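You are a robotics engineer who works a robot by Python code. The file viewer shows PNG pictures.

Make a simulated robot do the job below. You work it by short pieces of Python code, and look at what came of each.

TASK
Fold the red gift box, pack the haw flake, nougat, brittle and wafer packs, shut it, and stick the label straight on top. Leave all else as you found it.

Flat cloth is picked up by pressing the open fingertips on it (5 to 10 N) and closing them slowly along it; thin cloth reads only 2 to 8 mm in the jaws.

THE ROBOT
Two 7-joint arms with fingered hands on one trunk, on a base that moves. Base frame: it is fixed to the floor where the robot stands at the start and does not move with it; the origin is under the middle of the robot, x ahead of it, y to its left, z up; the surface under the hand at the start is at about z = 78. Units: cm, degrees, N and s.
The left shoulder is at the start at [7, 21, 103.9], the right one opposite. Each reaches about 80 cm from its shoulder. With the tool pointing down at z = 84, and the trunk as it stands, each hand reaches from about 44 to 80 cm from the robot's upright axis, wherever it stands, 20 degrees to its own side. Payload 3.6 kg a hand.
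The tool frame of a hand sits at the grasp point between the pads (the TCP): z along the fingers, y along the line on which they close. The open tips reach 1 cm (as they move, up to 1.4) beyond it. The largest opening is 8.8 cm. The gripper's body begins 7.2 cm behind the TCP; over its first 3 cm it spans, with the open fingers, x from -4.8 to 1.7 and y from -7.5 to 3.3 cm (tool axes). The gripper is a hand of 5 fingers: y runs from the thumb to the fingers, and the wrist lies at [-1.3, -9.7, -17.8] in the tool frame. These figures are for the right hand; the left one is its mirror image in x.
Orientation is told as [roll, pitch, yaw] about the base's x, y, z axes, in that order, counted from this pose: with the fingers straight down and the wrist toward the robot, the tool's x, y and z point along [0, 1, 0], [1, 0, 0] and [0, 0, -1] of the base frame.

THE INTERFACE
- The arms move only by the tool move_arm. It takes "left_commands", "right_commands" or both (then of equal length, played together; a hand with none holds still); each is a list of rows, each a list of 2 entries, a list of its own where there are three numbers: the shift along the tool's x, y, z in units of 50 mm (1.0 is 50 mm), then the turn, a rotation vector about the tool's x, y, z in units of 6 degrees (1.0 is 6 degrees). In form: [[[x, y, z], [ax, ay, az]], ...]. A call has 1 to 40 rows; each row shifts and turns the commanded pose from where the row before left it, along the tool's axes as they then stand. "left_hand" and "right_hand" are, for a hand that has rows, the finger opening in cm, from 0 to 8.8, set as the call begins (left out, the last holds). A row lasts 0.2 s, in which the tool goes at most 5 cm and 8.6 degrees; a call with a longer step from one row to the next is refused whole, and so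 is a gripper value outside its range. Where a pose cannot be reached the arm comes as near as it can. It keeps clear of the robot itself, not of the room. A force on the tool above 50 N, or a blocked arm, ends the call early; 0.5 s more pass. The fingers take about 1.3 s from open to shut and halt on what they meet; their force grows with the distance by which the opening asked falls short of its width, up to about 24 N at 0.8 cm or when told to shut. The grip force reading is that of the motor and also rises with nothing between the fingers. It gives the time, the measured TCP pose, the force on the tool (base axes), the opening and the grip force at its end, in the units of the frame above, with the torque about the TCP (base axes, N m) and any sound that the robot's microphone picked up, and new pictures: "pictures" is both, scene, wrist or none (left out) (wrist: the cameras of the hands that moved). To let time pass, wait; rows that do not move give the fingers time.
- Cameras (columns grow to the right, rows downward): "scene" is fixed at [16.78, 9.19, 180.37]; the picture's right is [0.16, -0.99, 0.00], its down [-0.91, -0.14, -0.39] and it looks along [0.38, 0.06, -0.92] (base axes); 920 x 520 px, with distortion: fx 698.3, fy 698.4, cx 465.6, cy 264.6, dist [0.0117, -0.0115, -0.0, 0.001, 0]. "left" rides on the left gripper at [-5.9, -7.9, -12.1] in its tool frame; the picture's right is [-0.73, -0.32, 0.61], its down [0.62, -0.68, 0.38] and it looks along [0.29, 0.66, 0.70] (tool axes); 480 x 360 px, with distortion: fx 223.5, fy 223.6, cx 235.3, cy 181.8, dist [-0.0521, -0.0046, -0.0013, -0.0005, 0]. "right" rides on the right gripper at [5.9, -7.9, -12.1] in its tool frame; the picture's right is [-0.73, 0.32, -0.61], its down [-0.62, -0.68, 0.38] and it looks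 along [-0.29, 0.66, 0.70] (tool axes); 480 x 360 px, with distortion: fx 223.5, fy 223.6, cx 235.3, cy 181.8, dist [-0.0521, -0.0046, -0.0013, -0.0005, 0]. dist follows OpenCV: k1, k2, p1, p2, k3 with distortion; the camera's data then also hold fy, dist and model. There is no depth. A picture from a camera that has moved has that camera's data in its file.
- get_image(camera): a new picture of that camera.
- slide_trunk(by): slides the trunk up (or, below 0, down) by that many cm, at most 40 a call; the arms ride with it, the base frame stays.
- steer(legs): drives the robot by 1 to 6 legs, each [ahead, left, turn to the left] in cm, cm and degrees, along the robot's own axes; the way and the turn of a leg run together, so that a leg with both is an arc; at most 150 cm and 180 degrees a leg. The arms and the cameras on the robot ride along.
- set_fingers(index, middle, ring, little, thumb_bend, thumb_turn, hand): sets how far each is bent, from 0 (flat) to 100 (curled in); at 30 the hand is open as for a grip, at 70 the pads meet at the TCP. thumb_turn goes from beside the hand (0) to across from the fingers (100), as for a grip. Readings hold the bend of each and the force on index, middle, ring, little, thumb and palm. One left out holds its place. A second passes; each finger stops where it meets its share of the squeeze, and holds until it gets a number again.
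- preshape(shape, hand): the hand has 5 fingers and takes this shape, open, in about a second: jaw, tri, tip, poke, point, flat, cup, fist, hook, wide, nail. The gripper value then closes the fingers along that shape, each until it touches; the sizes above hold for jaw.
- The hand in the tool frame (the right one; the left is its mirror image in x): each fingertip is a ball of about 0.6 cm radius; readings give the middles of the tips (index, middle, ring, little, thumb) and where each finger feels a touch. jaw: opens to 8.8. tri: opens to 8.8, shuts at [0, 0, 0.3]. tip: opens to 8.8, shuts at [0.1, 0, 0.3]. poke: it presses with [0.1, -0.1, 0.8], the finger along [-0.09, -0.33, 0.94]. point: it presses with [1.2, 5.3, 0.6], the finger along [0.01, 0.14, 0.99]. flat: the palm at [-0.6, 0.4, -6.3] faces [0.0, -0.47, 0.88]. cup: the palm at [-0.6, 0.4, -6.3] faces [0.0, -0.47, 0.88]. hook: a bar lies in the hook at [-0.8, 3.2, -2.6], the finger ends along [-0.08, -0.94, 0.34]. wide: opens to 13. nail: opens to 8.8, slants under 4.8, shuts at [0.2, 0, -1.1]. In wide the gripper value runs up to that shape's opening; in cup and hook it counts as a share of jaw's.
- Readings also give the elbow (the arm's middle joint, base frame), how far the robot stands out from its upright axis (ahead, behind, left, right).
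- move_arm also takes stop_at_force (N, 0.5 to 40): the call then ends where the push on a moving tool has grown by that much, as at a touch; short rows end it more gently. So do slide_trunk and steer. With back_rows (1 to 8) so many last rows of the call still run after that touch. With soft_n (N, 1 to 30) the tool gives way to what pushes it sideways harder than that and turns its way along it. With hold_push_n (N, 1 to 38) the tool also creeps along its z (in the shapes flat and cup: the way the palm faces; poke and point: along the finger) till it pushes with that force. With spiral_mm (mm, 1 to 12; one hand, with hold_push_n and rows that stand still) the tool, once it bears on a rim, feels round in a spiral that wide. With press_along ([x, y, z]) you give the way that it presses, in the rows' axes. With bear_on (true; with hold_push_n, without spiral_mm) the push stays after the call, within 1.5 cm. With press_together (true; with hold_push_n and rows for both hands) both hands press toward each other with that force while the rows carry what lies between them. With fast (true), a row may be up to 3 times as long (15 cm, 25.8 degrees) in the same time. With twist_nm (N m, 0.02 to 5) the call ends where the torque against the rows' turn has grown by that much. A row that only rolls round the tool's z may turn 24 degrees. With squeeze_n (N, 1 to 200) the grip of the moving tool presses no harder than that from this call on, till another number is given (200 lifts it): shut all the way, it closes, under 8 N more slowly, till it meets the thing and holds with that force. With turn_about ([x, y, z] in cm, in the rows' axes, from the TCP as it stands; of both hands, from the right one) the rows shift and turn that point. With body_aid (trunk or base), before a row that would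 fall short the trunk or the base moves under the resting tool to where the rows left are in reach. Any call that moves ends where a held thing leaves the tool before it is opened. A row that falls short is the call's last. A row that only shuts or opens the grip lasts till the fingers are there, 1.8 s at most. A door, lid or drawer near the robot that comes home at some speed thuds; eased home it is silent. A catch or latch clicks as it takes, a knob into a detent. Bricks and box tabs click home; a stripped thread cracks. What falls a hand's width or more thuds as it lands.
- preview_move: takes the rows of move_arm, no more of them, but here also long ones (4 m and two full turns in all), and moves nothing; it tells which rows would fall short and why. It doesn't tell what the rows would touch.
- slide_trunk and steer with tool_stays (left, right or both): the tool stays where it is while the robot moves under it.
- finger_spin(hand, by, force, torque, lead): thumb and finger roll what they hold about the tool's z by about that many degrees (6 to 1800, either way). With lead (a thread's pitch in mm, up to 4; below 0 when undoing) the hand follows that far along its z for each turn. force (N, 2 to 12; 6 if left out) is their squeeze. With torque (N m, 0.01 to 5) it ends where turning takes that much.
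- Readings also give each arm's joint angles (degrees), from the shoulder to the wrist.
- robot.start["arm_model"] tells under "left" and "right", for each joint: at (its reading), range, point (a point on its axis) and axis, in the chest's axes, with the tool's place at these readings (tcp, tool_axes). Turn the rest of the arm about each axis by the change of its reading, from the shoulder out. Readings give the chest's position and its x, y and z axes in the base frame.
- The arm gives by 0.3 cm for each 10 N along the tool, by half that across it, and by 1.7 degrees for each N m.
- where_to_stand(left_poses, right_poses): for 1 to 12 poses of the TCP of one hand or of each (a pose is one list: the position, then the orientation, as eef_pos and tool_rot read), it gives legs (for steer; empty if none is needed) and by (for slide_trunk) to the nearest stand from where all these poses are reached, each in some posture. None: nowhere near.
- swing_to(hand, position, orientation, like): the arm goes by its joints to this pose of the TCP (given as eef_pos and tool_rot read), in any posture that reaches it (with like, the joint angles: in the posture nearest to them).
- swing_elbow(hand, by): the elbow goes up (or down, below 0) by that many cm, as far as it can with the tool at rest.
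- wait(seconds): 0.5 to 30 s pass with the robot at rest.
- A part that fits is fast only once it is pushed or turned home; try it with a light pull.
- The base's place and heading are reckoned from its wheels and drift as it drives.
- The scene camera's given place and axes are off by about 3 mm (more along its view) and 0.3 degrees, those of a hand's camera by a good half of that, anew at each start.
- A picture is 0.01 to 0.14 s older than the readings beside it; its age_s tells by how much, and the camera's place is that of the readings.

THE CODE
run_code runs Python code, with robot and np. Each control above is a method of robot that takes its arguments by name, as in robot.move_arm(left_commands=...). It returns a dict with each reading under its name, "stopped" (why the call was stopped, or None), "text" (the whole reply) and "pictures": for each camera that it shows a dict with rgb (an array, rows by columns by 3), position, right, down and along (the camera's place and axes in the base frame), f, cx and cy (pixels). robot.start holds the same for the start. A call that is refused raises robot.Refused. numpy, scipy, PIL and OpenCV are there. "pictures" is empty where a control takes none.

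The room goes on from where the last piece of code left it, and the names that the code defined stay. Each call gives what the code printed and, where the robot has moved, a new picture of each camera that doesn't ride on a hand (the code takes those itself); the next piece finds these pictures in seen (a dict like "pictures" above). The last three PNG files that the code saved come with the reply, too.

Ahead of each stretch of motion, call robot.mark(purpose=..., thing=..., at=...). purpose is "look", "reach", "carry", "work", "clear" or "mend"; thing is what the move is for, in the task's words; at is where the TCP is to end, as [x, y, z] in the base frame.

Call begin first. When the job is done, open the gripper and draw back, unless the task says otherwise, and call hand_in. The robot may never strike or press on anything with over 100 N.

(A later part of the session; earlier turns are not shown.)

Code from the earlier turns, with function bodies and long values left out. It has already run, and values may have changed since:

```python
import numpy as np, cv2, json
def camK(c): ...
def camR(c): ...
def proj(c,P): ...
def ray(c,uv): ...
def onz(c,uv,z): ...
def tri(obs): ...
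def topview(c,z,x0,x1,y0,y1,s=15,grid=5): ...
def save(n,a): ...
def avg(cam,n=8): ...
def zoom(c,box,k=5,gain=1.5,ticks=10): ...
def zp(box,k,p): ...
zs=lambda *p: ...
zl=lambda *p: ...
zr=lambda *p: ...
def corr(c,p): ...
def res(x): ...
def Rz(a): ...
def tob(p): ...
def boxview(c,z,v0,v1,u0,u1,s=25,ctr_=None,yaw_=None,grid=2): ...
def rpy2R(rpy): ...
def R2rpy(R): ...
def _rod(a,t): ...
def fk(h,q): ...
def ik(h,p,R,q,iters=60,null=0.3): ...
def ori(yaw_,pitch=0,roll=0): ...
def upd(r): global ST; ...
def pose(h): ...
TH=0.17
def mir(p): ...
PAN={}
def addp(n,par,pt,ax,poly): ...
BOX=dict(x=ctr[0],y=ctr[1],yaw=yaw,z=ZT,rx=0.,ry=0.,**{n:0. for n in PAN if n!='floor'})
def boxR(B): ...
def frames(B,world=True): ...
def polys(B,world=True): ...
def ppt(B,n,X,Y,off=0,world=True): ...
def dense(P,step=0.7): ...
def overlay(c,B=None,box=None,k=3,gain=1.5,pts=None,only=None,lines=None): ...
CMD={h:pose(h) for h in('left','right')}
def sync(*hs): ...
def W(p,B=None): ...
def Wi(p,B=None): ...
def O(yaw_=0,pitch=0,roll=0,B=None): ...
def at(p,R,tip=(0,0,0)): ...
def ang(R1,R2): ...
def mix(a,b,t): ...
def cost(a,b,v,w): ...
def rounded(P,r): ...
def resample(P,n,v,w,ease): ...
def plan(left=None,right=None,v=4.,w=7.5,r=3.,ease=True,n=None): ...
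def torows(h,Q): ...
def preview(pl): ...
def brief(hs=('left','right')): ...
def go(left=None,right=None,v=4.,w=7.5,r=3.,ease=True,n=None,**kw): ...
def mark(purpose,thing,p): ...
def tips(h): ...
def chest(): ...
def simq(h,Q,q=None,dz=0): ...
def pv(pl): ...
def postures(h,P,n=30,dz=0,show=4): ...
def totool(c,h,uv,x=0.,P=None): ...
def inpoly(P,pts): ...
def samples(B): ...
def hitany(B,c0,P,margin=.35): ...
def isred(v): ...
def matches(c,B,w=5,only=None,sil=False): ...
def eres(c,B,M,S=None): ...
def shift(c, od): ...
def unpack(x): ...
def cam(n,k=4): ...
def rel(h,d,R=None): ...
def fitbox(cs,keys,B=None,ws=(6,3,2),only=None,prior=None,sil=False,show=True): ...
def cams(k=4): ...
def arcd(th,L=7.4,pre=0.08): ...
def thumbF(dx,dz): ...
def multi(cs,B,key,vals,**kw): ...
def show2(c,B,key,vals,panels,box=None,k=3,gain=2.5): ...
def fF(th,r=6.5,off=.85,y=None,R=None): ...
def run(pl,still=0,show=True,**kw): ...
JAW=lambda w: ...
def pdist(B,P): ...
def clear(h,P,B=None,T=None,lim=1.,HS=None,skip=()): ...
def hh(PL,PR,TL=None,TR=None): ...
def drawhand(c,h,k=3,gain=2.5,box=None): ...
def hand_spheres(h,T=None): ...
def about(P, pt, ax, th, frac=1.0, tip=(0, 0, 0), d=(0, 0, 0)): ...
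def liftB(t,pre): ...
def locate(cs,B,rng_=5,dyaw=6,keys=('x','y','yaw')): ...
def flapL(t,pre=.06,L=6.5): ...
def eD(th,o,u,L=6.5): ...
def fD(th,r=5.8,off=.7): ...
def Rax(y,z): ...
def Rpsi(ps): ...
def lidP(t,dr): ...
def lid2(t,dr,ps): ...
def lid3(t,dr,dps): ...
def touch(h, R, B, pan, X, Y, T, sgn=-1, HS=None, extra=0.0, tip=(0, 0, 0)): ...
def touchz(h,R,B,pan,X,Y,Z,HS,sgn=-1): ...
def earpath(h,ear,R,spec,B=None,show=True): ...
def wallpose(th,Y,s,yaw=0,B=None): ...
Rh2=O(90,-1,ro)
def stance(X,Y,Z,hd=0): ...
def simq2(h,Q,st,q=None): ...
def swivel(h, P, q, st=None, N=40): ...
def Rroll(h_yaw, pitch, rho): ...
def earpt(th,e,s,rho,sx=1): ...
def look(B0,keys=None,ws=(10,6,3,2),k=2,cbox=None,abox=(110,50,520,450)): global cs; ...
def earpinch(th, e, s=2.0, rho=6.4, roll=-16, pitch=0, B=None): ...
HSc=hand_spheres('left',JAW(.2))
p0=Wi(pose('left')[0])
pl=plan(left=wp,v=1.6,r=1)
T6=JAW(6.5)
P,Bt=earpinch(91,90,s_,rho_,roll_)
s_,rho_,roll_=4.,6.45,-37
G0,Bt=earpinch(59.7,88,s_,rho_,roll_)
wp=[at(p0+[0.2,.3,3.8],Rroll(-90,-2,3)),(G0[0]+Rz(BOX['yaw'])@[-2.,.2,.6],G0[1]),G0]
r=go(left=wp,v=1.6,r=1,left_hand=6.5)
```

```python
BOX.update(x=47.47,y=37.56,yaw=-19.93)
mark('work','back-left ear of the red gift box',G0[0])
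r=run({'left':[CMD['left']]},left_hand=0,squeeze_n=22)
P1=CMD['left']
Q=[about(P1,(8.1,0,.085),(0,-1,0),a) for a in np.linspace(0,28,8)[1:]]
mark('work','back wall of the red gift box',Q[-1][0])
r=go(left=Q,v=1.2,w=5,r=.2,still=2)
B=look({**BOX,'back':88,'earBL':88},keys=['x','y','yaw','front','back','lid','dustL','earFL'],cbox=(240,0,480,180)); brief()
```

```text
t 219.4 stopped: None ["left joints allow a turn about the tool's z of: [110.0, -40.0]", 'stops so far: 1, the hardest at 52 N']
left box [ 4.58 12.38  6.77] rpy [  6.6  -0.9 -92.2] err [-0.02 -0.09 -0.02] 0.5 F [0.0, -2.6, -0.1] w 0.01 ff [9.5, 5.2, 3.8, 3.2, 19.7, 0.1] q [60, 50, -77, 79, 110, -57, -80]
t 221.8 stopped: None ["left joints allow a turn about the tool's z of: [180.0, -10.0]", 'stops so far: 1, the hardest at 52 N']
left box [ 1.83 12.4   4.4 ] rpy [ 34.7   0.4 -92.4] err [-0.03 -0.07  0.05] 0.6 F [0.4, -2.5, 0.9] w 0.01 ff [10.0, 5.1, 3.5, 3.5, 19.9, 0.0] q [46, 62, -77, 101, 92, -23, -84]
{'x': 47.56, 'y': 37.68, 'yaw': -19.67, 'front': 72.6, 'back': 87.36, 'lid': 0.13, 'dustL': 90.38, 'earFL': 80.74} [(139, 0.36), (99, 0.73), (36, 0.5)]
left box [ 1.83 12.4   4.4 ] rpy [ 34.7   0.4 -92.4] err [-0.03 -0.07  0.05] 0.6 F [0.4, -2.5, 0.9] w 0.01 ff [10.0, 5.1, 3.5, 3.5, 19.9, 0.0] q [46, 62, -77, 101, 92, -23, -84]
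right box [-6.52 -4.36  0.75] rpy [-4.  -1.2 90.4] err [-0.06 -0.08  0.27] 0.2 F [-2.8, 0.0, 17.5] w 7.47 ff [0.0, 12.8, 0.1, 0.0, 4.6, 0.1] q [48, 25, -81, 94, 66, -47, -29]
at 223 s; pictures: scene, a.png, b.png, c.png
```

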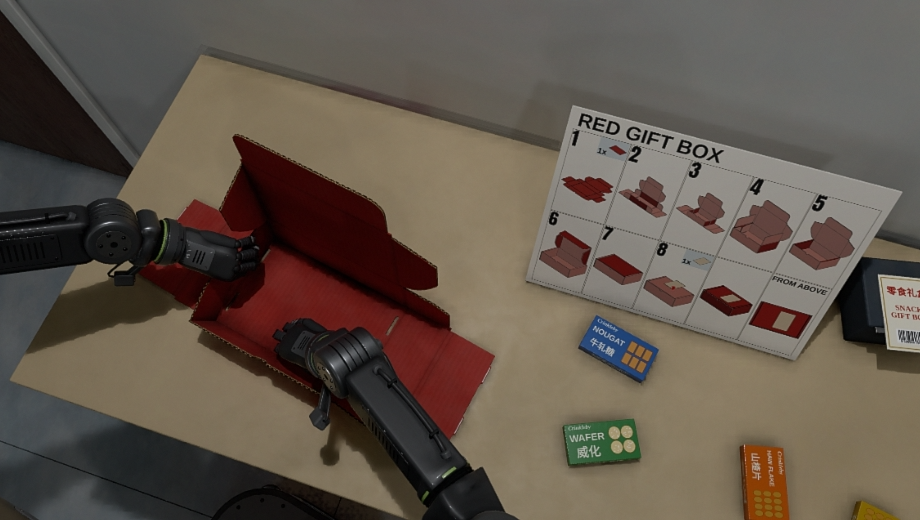

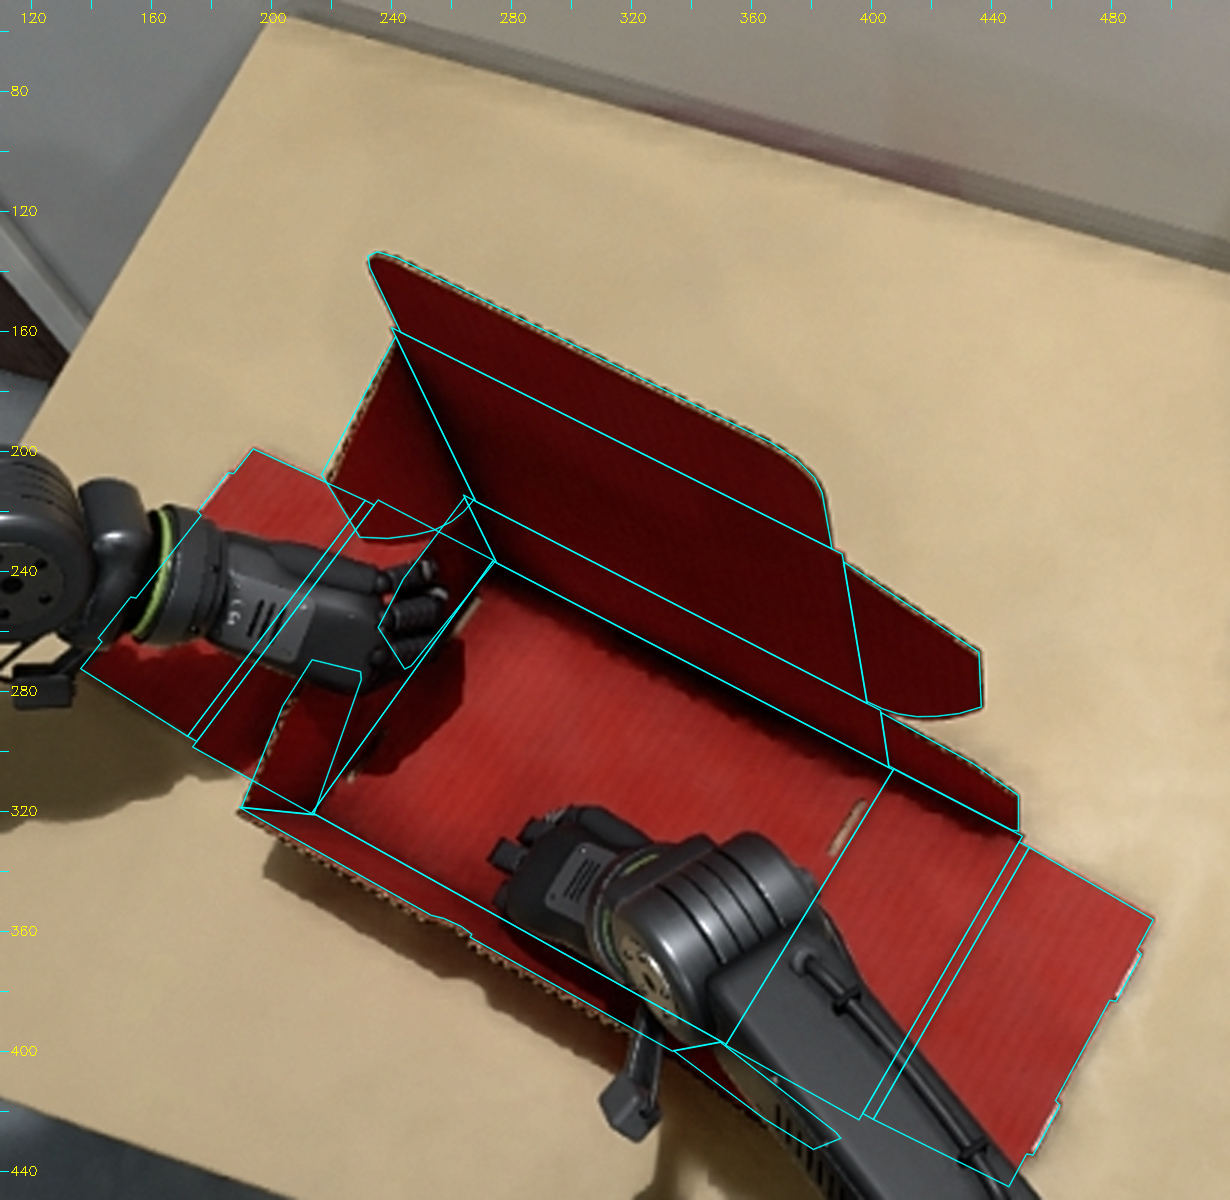

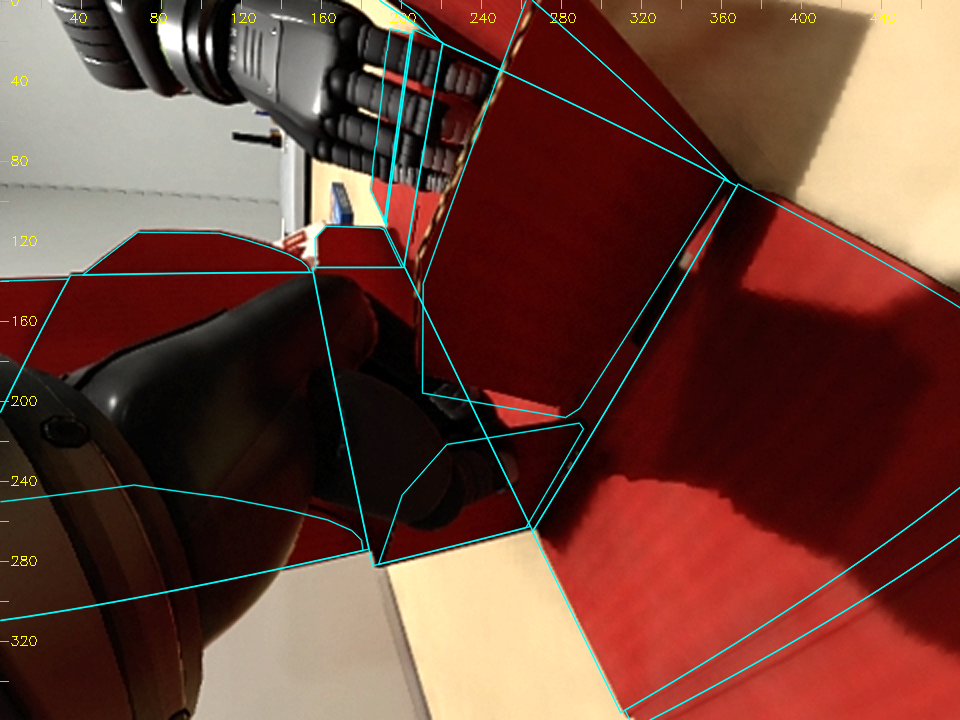

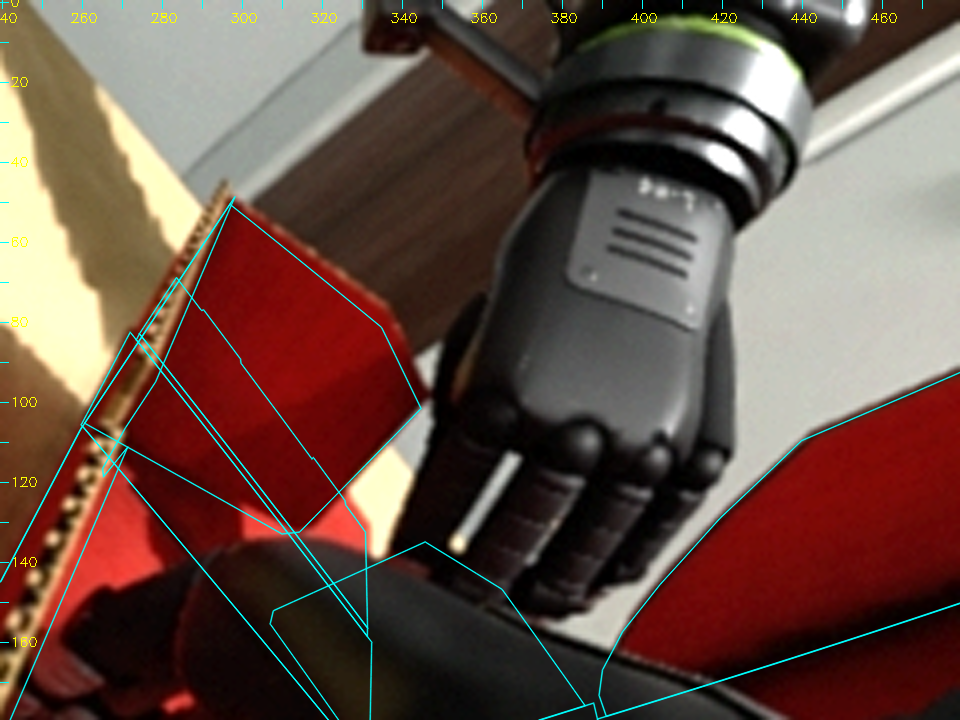

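```python
P2=about(P1,(8.1,0,.085),(0,-1,0),31.5)
dn=lambda R:(R.T@np.array([0,0,-1.])).round(4).tolist()
mark('work','back-left ear of the red gift box',P2[0])
r=go(left=[P2],n=1,still=6,hold_push_n=16,bear_on=True,press_along=dn(P2[1]))
print(r['text'].split('right_eef_pos')[0])
B=look({**BOX,'back':91,'earBL':88},keys=['x','y','yaw','front','back','lid','dustL','earFL'],cbox=(240,0,480,180)); brief()
```

```text
t 225.2 stopped: None ["left joints allow a turn about the tool's z of: [170.0, -100.0]", 'stops so far: 1, the hardest at 52 N']
left box [ 1.61 12.46  3.7 ] rpy [ 38.5   0.8 -92.2] err [ 0.01 -0.03 -0.26] 0.9 F [-3.3, -0.6, 14.8] w 0.01 ff [10.3, 4.5, 4.0, 5.0, 21.7, 0.0] q [44, 63, -78, 102, 89, -18, -84]
time: 225.2
left_eef_pos: [53.23, 48.72, 81.9]
left_tool_rot: [38.5, 0.8, -112.1]
left_contact_force: [-3.3, -0.6, 14.8]
left_mean force: [-2.25, -1.06, 13.94]
left_still pressing with: 16
left_torque: [0.18, -0.15, -0.21]
left_grip_width: 0.01
left_gripper_force: 21.6
left_shape: jaw
left_bend: [71.0, 71.0, 71.0, 72.0, 69.0, 100.0]
left_finger forces: [10.3, 4.5, 4.0, 5.0, 21.7, 0.0]
left_fingertips: [[-0.39, 0.28, 0.24], [0.88, 0.25, 0.29], [2.26, 0.28, -0.05], [3.58, 0.21, -1.0], [-0.01, -0.7, 0.26]]
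left_touch: [[-0.43, -0.01, 0.26], [0.87, -0.13, 0.3], [2.24, -0.13, 0.02], [3.61, -0.12, -0.95], [0.04, -0.47, 0.22]]
left_joint angles: [44.1, 62.8, -77.5, 101.9, 88.7, -18.0, -84.4]
left_elbow: [33.05, 83.35, 109.51]

{'x': 47.53, 'y': 37.74, 'yaw': -19.55, 'front': 72.93, 'back': 91.2, 'lid': 0.51, 'dustL': 92.32, 'earFL': 83.0} [(134, 0.48), (101, 0.73), (33, 0.19)]
left box [ 1.61 12.46  3.7 ] rpy [ 38.5   0.8 -92.2] err [ 0.01 -0.03 -0.26] 0.9 F [-3.3, -0.6, 14.8] w 0.01 ff [10.3, 4.5, 4.0, 5.0, 21.7, 0.0] q [44, 63, -78, 102, 89, -18, -84]
right box [-6.53 -4.41  0.78] rpy [-4.1 -1.2 90.4] err [-0.08 -0.12  0.3 ] 0.2 F [1.8, 0.3, 17.7] w 7.49 ff [0.0, 11.8, 0.0, 0.0, 5.3, 0.0] q [48, 25, -81, 94, 66, -47, -30]
at 226 s; pictures: scene, a.png, b.png, c.png
```

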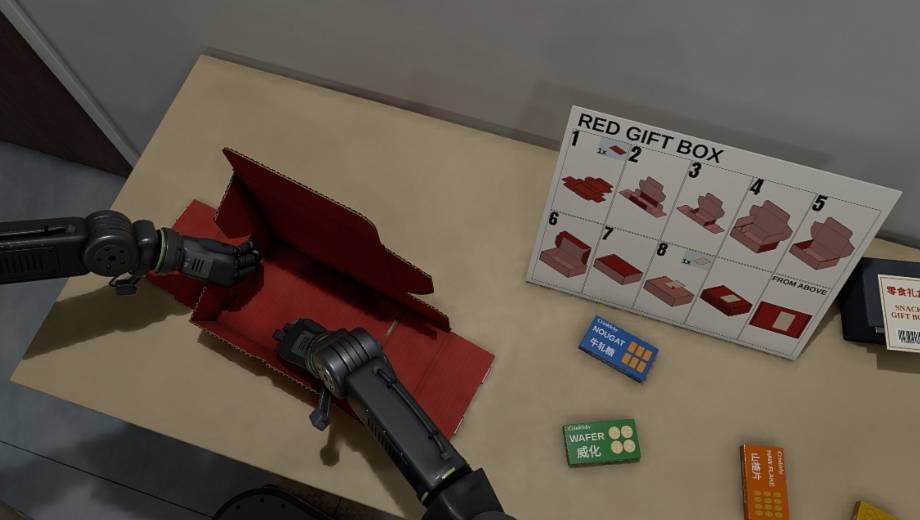

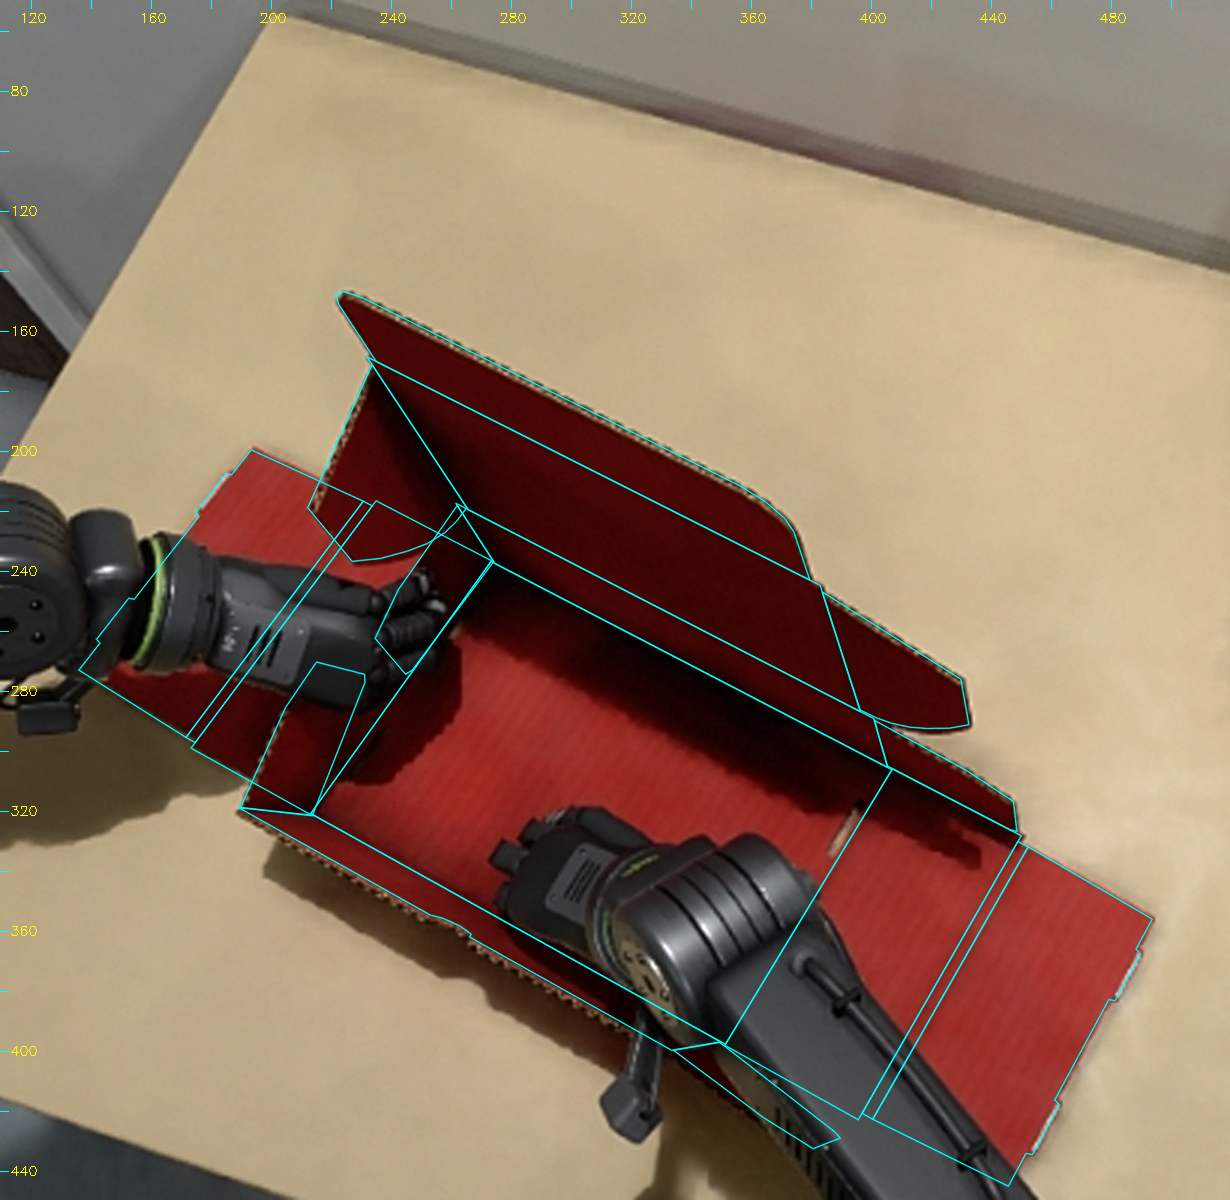

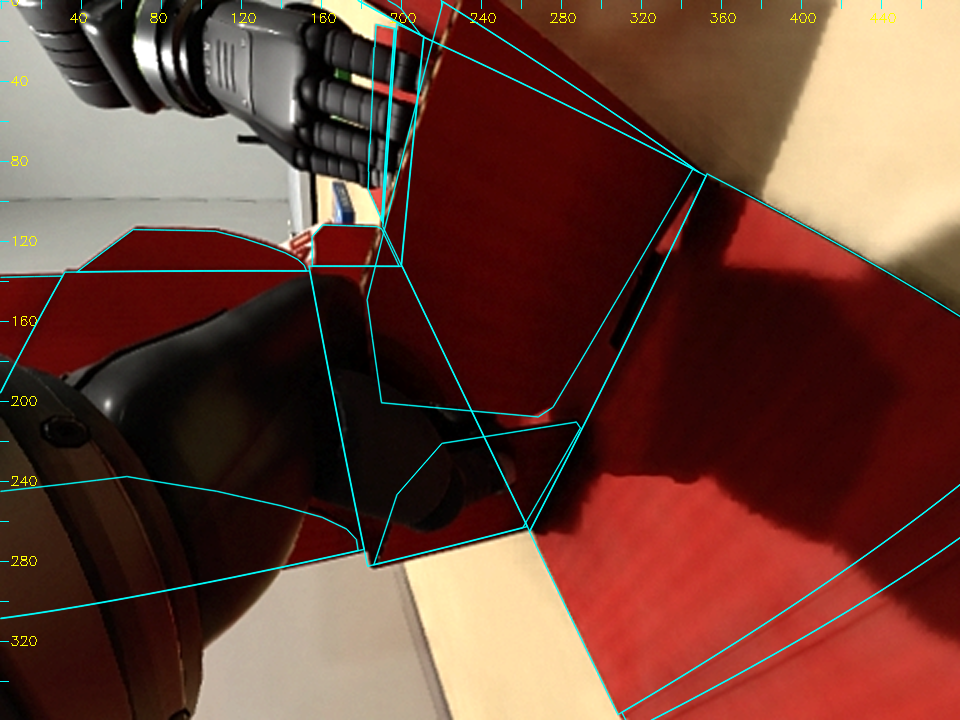

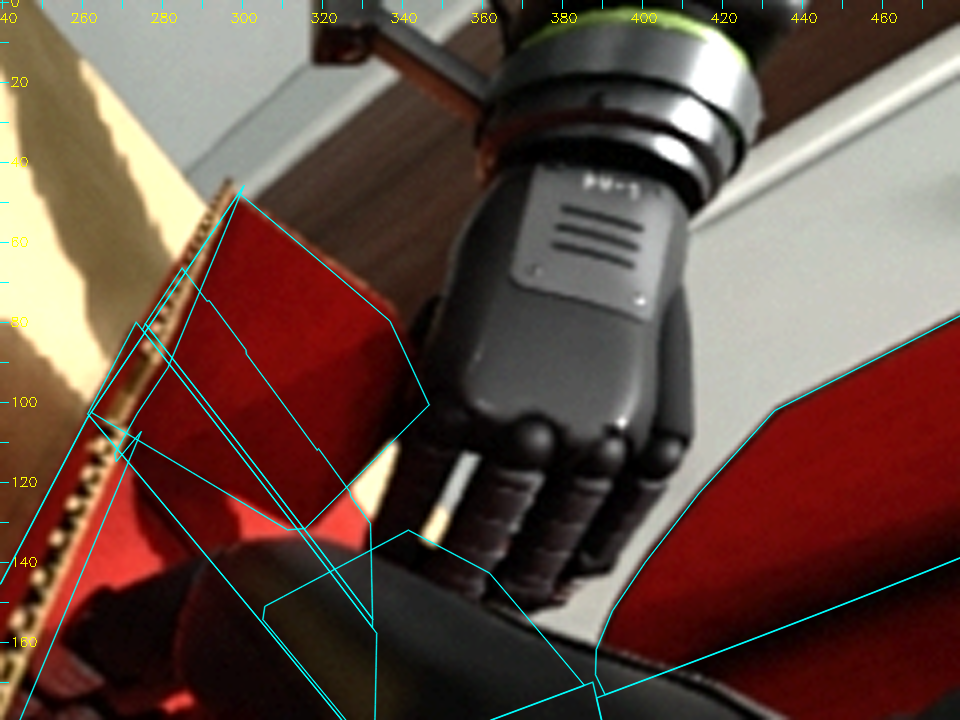

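```python
BOX.update(x=47.5,y=37.6,yaw=-19.8,back=91,earBL=88,lid=.5,front=70.5,earFL=85,earFR=-8)
RFr=O(50,-5); HSrc=hand_spheres('right',JAW(.3))
spec=[(-8,3.8,4.8,70.5),(-4,3.8,4.8,80),(3,3.9,4.8,88),(25,4,4.6,90),(45,4.2,4.4,90),(65,4.4,4.5,88),(85,4.6,4.7,87),(105,4.6,4.6,86),(120,4.5,4.8,86),(135,4.3,5.2,86),(145,4.1,5.3,86)]
QFr=[earpath('right','earFR',RFr,[s[:3]],{**BOX,'front':s[3]})[0] for s in spec]
S0=(QFr[0][0]+Rz(BOX['yaw'])@[-1.2,.4,0],RFr)
sync('right'); CMD['right']=(CMD['right'][0]-[0,0,.4],CMD['right'][1])
wp=[at((-6.2,-4.6,5.5),Rh2),at((-6.8,-7,10.5),O(80,-3)),at((-15.8,-14,10.5),O(54,-5)),S0]
pl=plan(right=wp,v=4.2,r=2.5)
for P,(q,e,m,J) in zip(pl['right']+QFr,simq('right',pl['right']+QFr)): print(Wi(P[0]).round(1),q.round().astype(int).tolist(),round(e,1),round(m),clear('right',P,BOX,HS=HSrc,lim=.8)[:2])
print(pv(pl))
```

```text
-8 [-15.2 -16.2   3.8] ('little', 's', np.float64(7.2), 'rho', np.float64(5.5), 5.2) []
-4 [-13.9 -16.7   3.8] ('little', 's', np.float64(6.7), 'rho', np.float64(5.9), 4.7) []
3 [-12.2 -17.3   3.9] ('little', 's', np.float64(6.5), 'rho', np.float64(6.4), 4.2) []
25 [ -9.3 -17.9   4. ] ('ring', 's', np.float64(6.5), 'rho', np.float64(5.9), 3.4) []
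45 [ -7.1 -17.5   4.2] ('middle', 's', np.float64(6.9), 'rho', np.float64(5.0), 3.0) []
65 [ -5.4 -16.8   4.4] ('index', 's', np.float64(7.0), 'rho', np.float64(4.4), 2.9) []
85 [ -3.9 -15.3   4.6] ('index', 's', np.float64(7.1), 'rho', np.float64(5.5), 2.7) []
105 [ -3.3 -13.3   4.6] ('index', 's', np.float64(6.4), 'rho', np.float64(6.0), 2.3) []
120 [ -3.3 -11.5   4.5] ('index', 's', np.float64(6.3), 'rho', np.float64(6.5), 1.9) []
135 [-3.7 -9.6  4.3] ('index', 's', np.float64(5.6), 'rho', np.float64(7.0), 1.4) []
145 [-4.4 -8.5  4.1] ('index', 's', np.float64(3.5), 'rho', np.float64(6.1), 1.1) []
[-6.4 -4.5  2.2] [49, 25, -81, 95, 67, -48, -29] 0.0 33 []
[-6.3 -5.   5.8] [54, 28, -81, 101, 68, -50, -23] 0.0 31 []
[-6.7 -6.3  9. ] [57, 32, -81, 107, 68, -51, -13] 0.0 30 []
[-8.1 -8.  10.4] [57, 37, -81, 115, 62, -50, -1] 0.0 29 []
[-10.3  -9.7  10.5] [54, 42, -81, 123, 52, -51, 11] 0.0 21 []
[-12.6 -11.5  10.5] [51, 47, -82, 131, 42, -53, 23] 0.0 13 []
[-14.8 -13.3  10.3] [47, 51, -82, 137, 31, -55, 34] 0.0 7 []
[-16.1 -14.8   7.5] [39, 53, -82, 137, 21, -53, 38] 0.0 7 []
[-16.3 -15.5   5. ] [33, 54, -80, 134, 17, -51, 38] 0.0 10 []
[-16.4 -15.8   3.8] [30, 54, -79, 133, 15, -49, 37] 0.0 11 []
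[-15.2 -16.2   3.8] [30, 54, -77, 131, 18, -48, 35] 0.0 13 [(-0.01, 'little', 'earFR'), (0.52, 'ring', 'earFR')]
[-13.9 -16.7   3.8] [31, 54, -76, 129, 21, -47, 33] 0.0 15 [(-0.62, 'ring', 'earFR'), (-0.56, 'little', 'earFR')]
[-12.2 -17.3   3.9] [32, 54, -74, 127, 26, -45, 30] 0.0 17 [(-0.61, 'middle', 'earFR'), (-0.3, 'ring', 'earFR')]
[ -9.3 -17.9   4. ] [36, 53, -73, 122, 32, -43, 25] 0.0 22 [(-0.25, 'thumb', 'earFR'), (0.19, 'index', 'earFR')]
[ -7.1 -17.5   4.2] [38, 51, -73, 119, 36, -43, 22] 0.0 25 []
[ -5.4 -16.8   4.4] [40, 48, -72, 115, 39, -44, 20] 0.0 29 []
[ -3.9 -15.3   4.6] [41, 45, -72, 112, 40, -45, 19] 0.0 32 []
[ -3.3 -13.3   4.6] [42, 41, -72, 110, 38, -47, 20] 0.0 34 []
[ -3.3 -11.5   4.5] [42, 38, -73, 109, 37, -48, 22] 0.0 33 []
[-3.7 -9.6  4.3] [42, 35, -74, 108, 34, -50, 24] 0.0 31 []
[-4.4 -8.5  4.1] [42, 34, -75, 109, 32, -51, 27] 0.0 30 []
10 rows; ['every row is in reach']
None
at 228 s; pictures: scene
```

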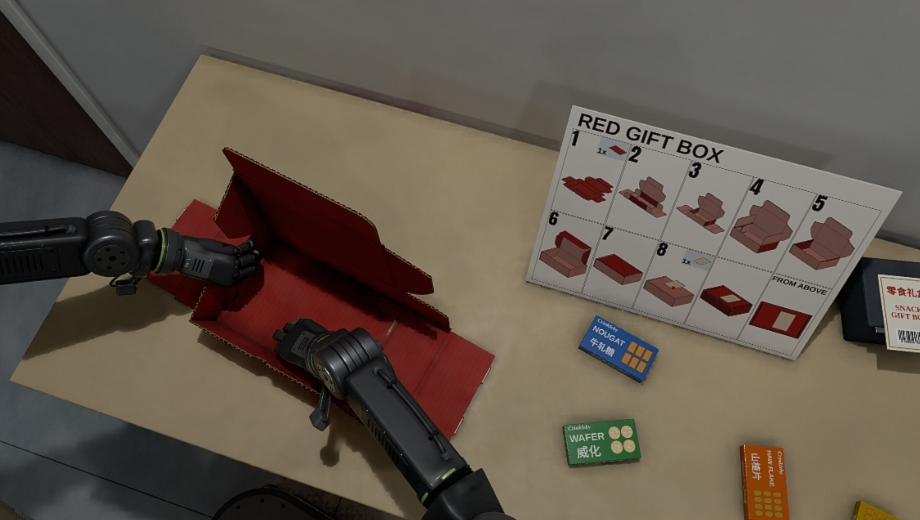

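```python
mark('reach','front-right ear of the red gift box',S0[0])
r=run(pl,right_hand=.3)
mark('work','front-right ear of the red gift box',QFr[3][0])
r=go(right=QFr[1:4],v=1.8,r=1)
B=look({**BOX,'front':89,'earFR':27},keys=['x','y','yaw','front','back','lid','earFR','earFL']); brief()
```

```text
t 231.9 stopped: None ["right joints allow a turn about the tool's z of: [40.0, -270.0]", 'stops so far: 1, the hardest at 52 N']
right box [-16.33 -15.88   3.96] rpy [-0.2 -4.1 50.1] err [ 0.06 -0.07  0.16] 0.9 F [-0.4, -0.5, 0.4] w 0.17 ff [0.0, 0.0, 0.0, 0.1, 0.0, 0.0] q [24, 52, -71, 133, 17, -52, 32]
t 234.0 stopped: None ["right joints allow a turn about the tool's z of: [50.0, -230.0]", 'stops so far: 1, the hardest at 52 N']
right box [ -9.04 -17.82   3.88] rpy [-0.3 -4.1 50.1] err [ 0.25 -0.02 -0.12] 1.0 F [-0.6, -0.3, -0.3] w 0.36 ff [0.1, 0.0, 1.0, 0.1, 0.1, 0.0] q [34, 52, -71, 123, 32, -46, 24]
{'x': 48.26, 'y': 37.27, 'yaw': -16.29, 'front': 91.75, 'back': 91.22, 'lid': 0.61, 'earFR': 19.2, 'earFL': 81.87} [(145, 0.5), (135, 0.49), (27, 0.38)]
left box [ 1.63 12.51  3.43] rpy [ 38.5   0.4 -92.2] err [ 0.05  0.07 -0.53] 0.5 F [-2.7, -0.1, 14.2] w 0.01 ff [10.9, 7.4, 0.9, 3.6, 21.8, 0.0] q [44, 63, -77, 102, 90, -18, -85]
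right box [ -9.04 -17.82   3.88] rpy [-0.3 -4.1 50.1] err [ 0.25 -0.02 -0.12] 1.0 F [-0.6, -0.3, -0.3] w 0.36 ff [0.1, 0.0, 1.0, 0.1, 0.1, 0.0] q [34, 52, -71, 123, 32, -46, 24]
at 234 s; pictures: scene, a.png, b.png, c.png
```

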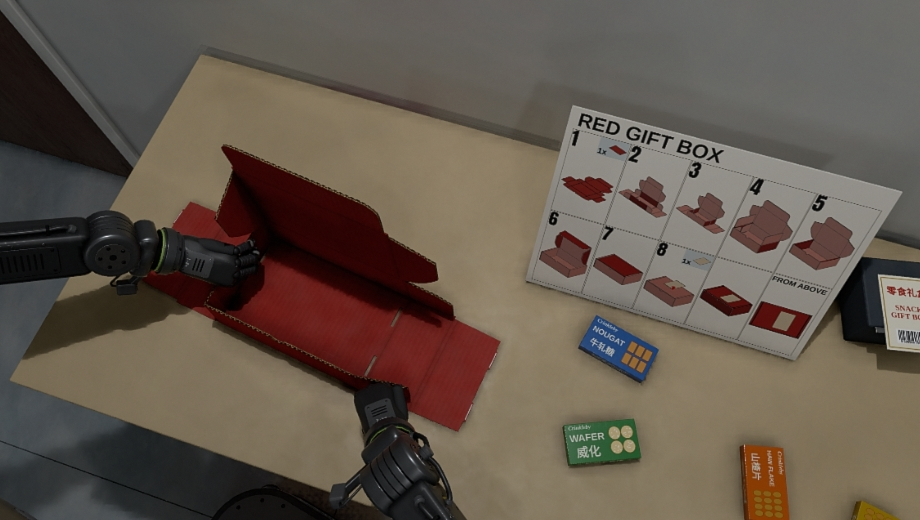

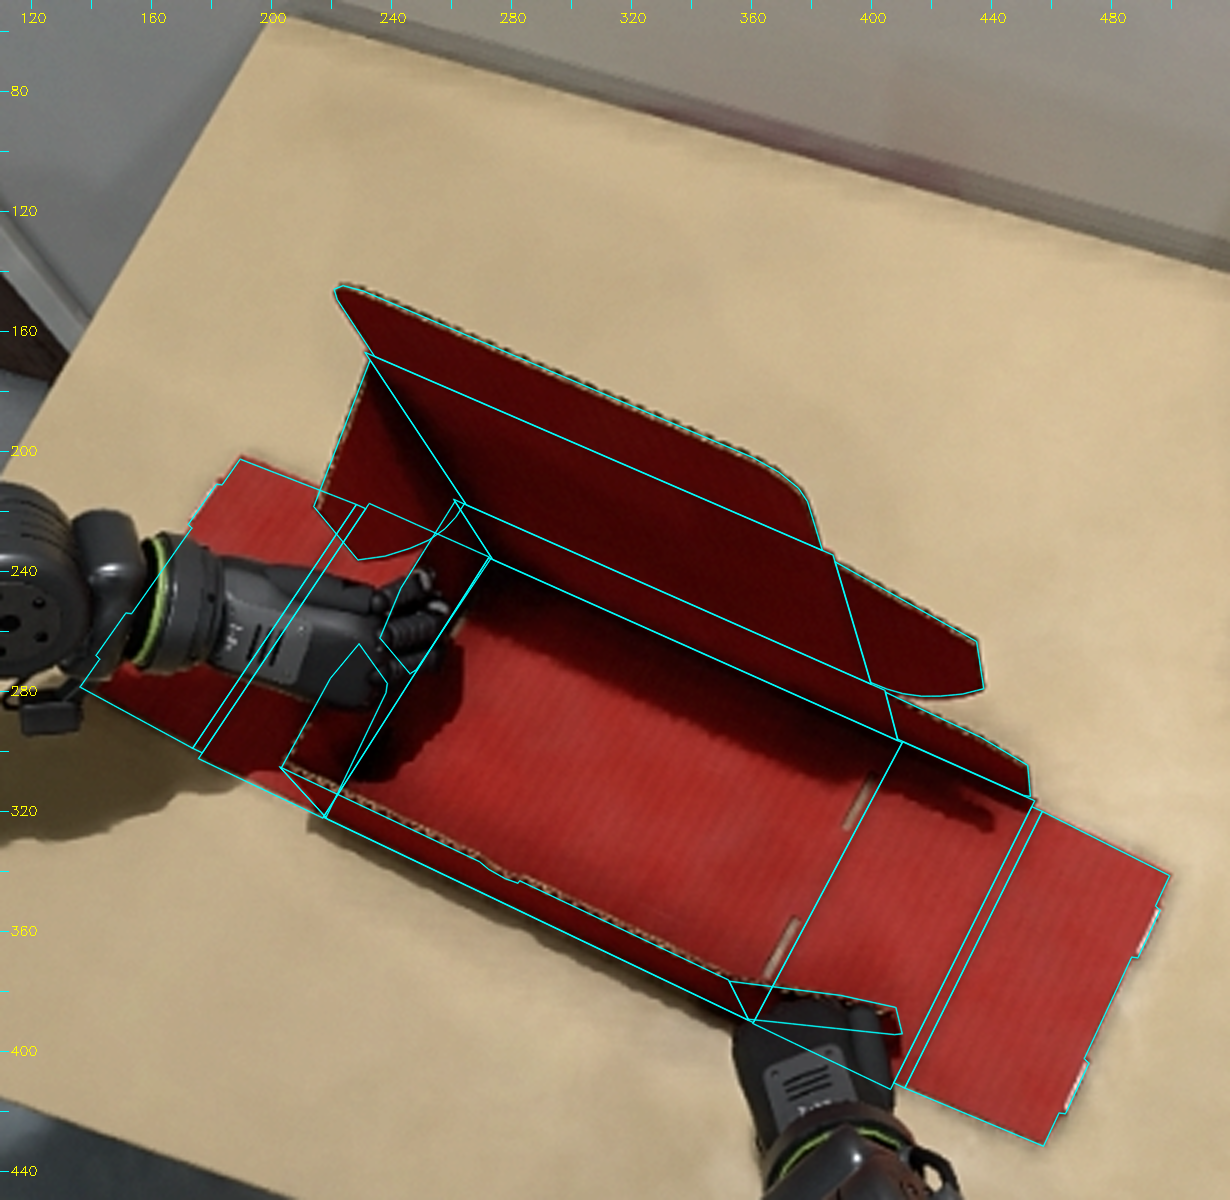

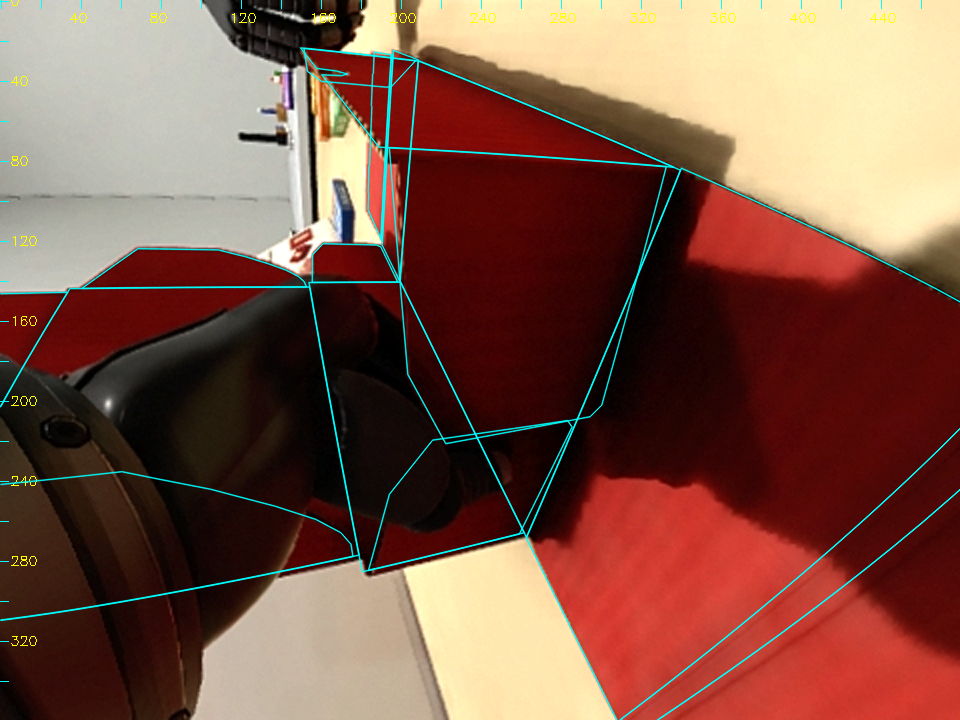

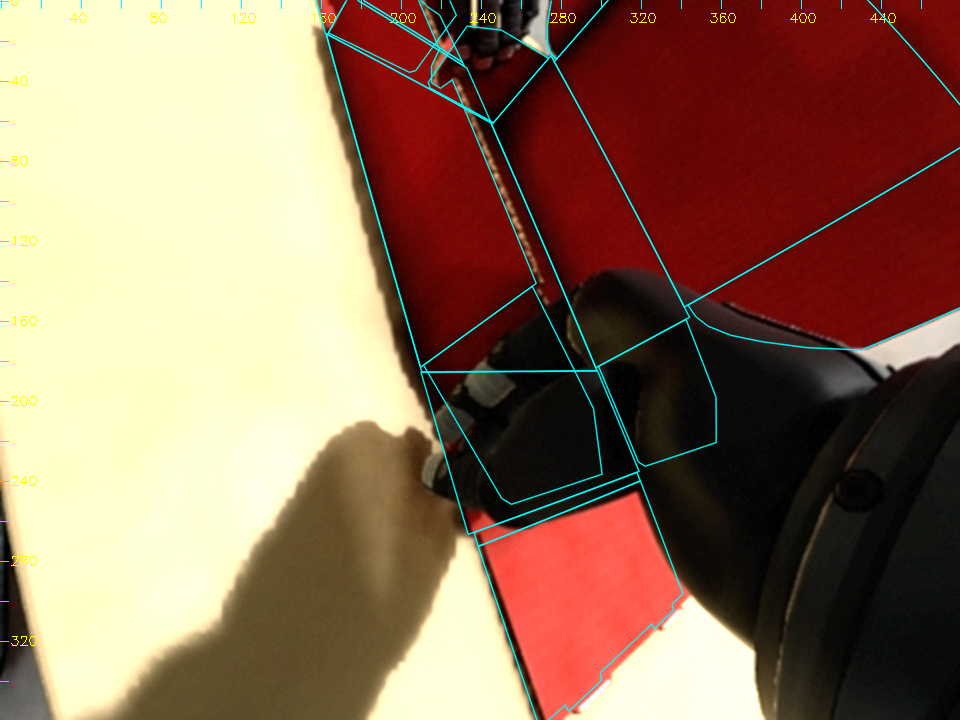

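```python
BOX.update(x=B['x'],y=B['y'],yaw=B['yaw'])
PL=CMD['left']
mark('work','left ears of the red gift box',pose('left')[0]-[0,0,1.2])
r=run({'left':[PL]},still=6,hold_push_n=18,bear_on=True,press_along=dn(PL[1]),squeeze_n=5)
print(r['text'].split('right_eef_pos')[0])
```

```text
t 236.0 stopped: None ["left joints allow a turn about the tool's z of: [170.0, -90.0]", 'stops so far: 1, the hardest at 52 N']
left box [ 1.63 12.45  2.22] rpy [ 38.1   0.2 -95.5] err [ 0.1   0.01 -1.74] 0.2 F [-0.8, -0.8, 7.7] w 0.01 ff [2.5, 1.1, 0.2, 2.3, 5.4, 1.2] q [42, 62, -77, 100, 92, -17, -88]
time: 236.0
left_eef_pos: [53.32, 48.76, 80.42]
left_tool_rot: [38.1, 0.2, -111.8]
left_contact_force: [-0.8, -0.8, 7.7]
left_mean force: [-0.35, -0.56, 8.28]
left_still pressing with: 18
left_torque: [0.14, 0.02, -0.04]
left_grip_width: 0.01
left_gripper_force: 4.6
left_shape: jaw
left_bend: [70.0, 71.0, 71.0, 72.0, 69.0, 100.0]
left_finger forces: [2.5, 1.1, 0.2, 2.3, 5.4, 1.2]
left_fingertips: [[-0.42, 0.36, 0.26], [0.92, 0.46, 0.3], [2.28, 0.26, -0.03], [3.75, 0.05, -1.05], [-0.08, -0.86, 0.26]]
left_touch: [[-0.42, 0.04, 0.22], [1.02, -0.11, 0.32], -, [3.72, -0.32, -1.11], [0.08, -0.31, 0.32]]
left_joint angles: [42.5, 61.6, -77.2, 99.6, 91.6, -17.1, -88.1]
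left_elbow: [32.79, 83.15, 108.67]
at 236 s; pictures: scene
```

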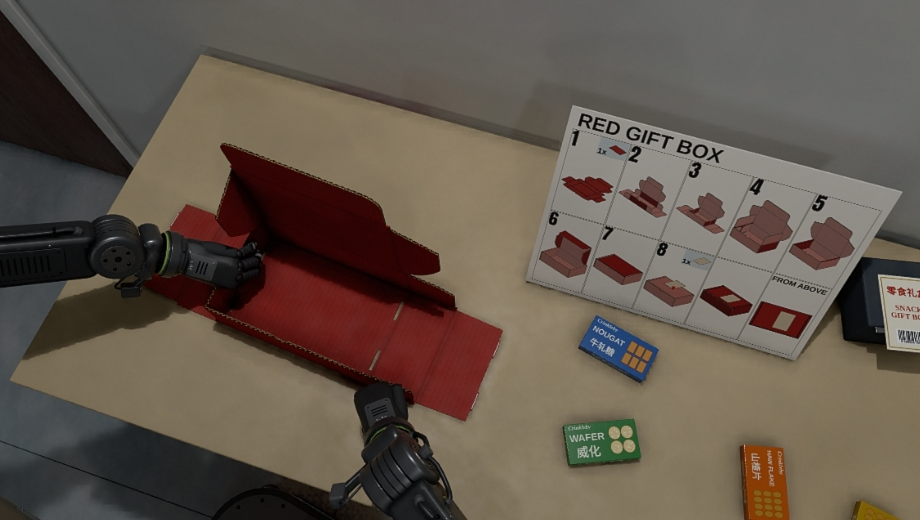

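```python
r=run({'left':[PL]},still=3,hold_push_n=22,bear_on=True,press_along=dn(PL[1]),squeeze_n=22)
print(r['text'].split('right_eef_pos')[0])
B=locate(cams(2),{**BOX,'front':91,'earFR':12},3,8)
B=look(B,keys=['x','y','yaw','front','back','lid','earFR','earFL']); brief()
```

```text
t 237.1 stopped: None ["left joints allow a turn about the tool's z of: [170.0, -90.0]", 'stops so far: 1, the hardest at 52 N']
left box [ 1.67 12.43  1.9 ] rpy [ 38.3   0.3 -95.5] err [ 0.13 -0.02 -2.06] 0.3 F [1.2, 1.7, 19.8] w 0.01 ff [11.7, 5.8, 2.2, 1.9, 23.6, 2.5] q [42, 61, -77, 99, 93, -17, -90]
time: 237.1
left_eef_pos: [53.35, 48.73, 80.1]
left_tool_rot: [38.3, 0.3, -111.8]
left_contact_force: [1.2, 1.7, 19.8]
left_mean force: [0.42, 0.89, 14.93]
left_still pressing with: 22
left_torque: [0.1, 0.13, -0.05]
left_grip_width: 0.01
left_gripper_force: 21.5
left_shape: jaw
left_bend: [71.0, 71.0, 71.0, 72.0, 69.0, 100.0]
left_finger forces: [11.7, 5.8, 2.2, 1.9, 23.6, 2.5]
left_fingertips: [[-0.37, 0.38, 0.3], [0.79, 0.39, 0.33], [2.27, 0.16, 0.0], [3.75, 0.05, -1.05], [0.05, -0.55, 0.17]]
left_touch: [[-0.44, 0.08, 0.35], [0.85, -0.02, 0.31], [2.19, -0.12, -0.02], [3.66, -0.33, -0.92], [0.12, -0.21, 0.22]]
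left_joint angles: [42.0, 61.2, -76.9, 98.9, 92.7, -16.9, -89.6]
left_elbow: [32.95, 82.84, 108.61]

{'x': 48.82, 'y': 37.13, 'yaw': -13.85} [(145, 0.6), (112, 0.74), (34, 0.56)]
{'x': 48.87, 'y': 37.09, 'yaw': -13.75, 'front': 86.75, 'back': 91.46, 'lid': 0.35, 'earFR': 27.14, 'earFL': 45.34} [(146, 0.29), (95, 0.66), (36, 0.4)]
left box [ 1.67 12.43  1.9 ] rpy [ 38.3   0.3 -95.5] err [ 0.13 -0.02 -2.06] 0.3 F [1.2, 1.7, 19.8] w 0.01 ff [11.7, 5.8, 2.2, 1.9, 23.6, 2.5] q [42, 61, -77, 99, 93, -17, -90]
right box [-10.95 -17.1    3.86] rpy [-0.2 -4.2 46.6] err [ 0.25  0.01 -0.14] 0.8 F [0.8, -0.3, 0.4] w 0.36 ff [0.1, 0.0, 0.0, 0.0, 0.0, 0.0] q [34, 52, -71, 123, 33, -46, 24]
at 237 s; pictures: scene, a.png, b.png, c.png
```

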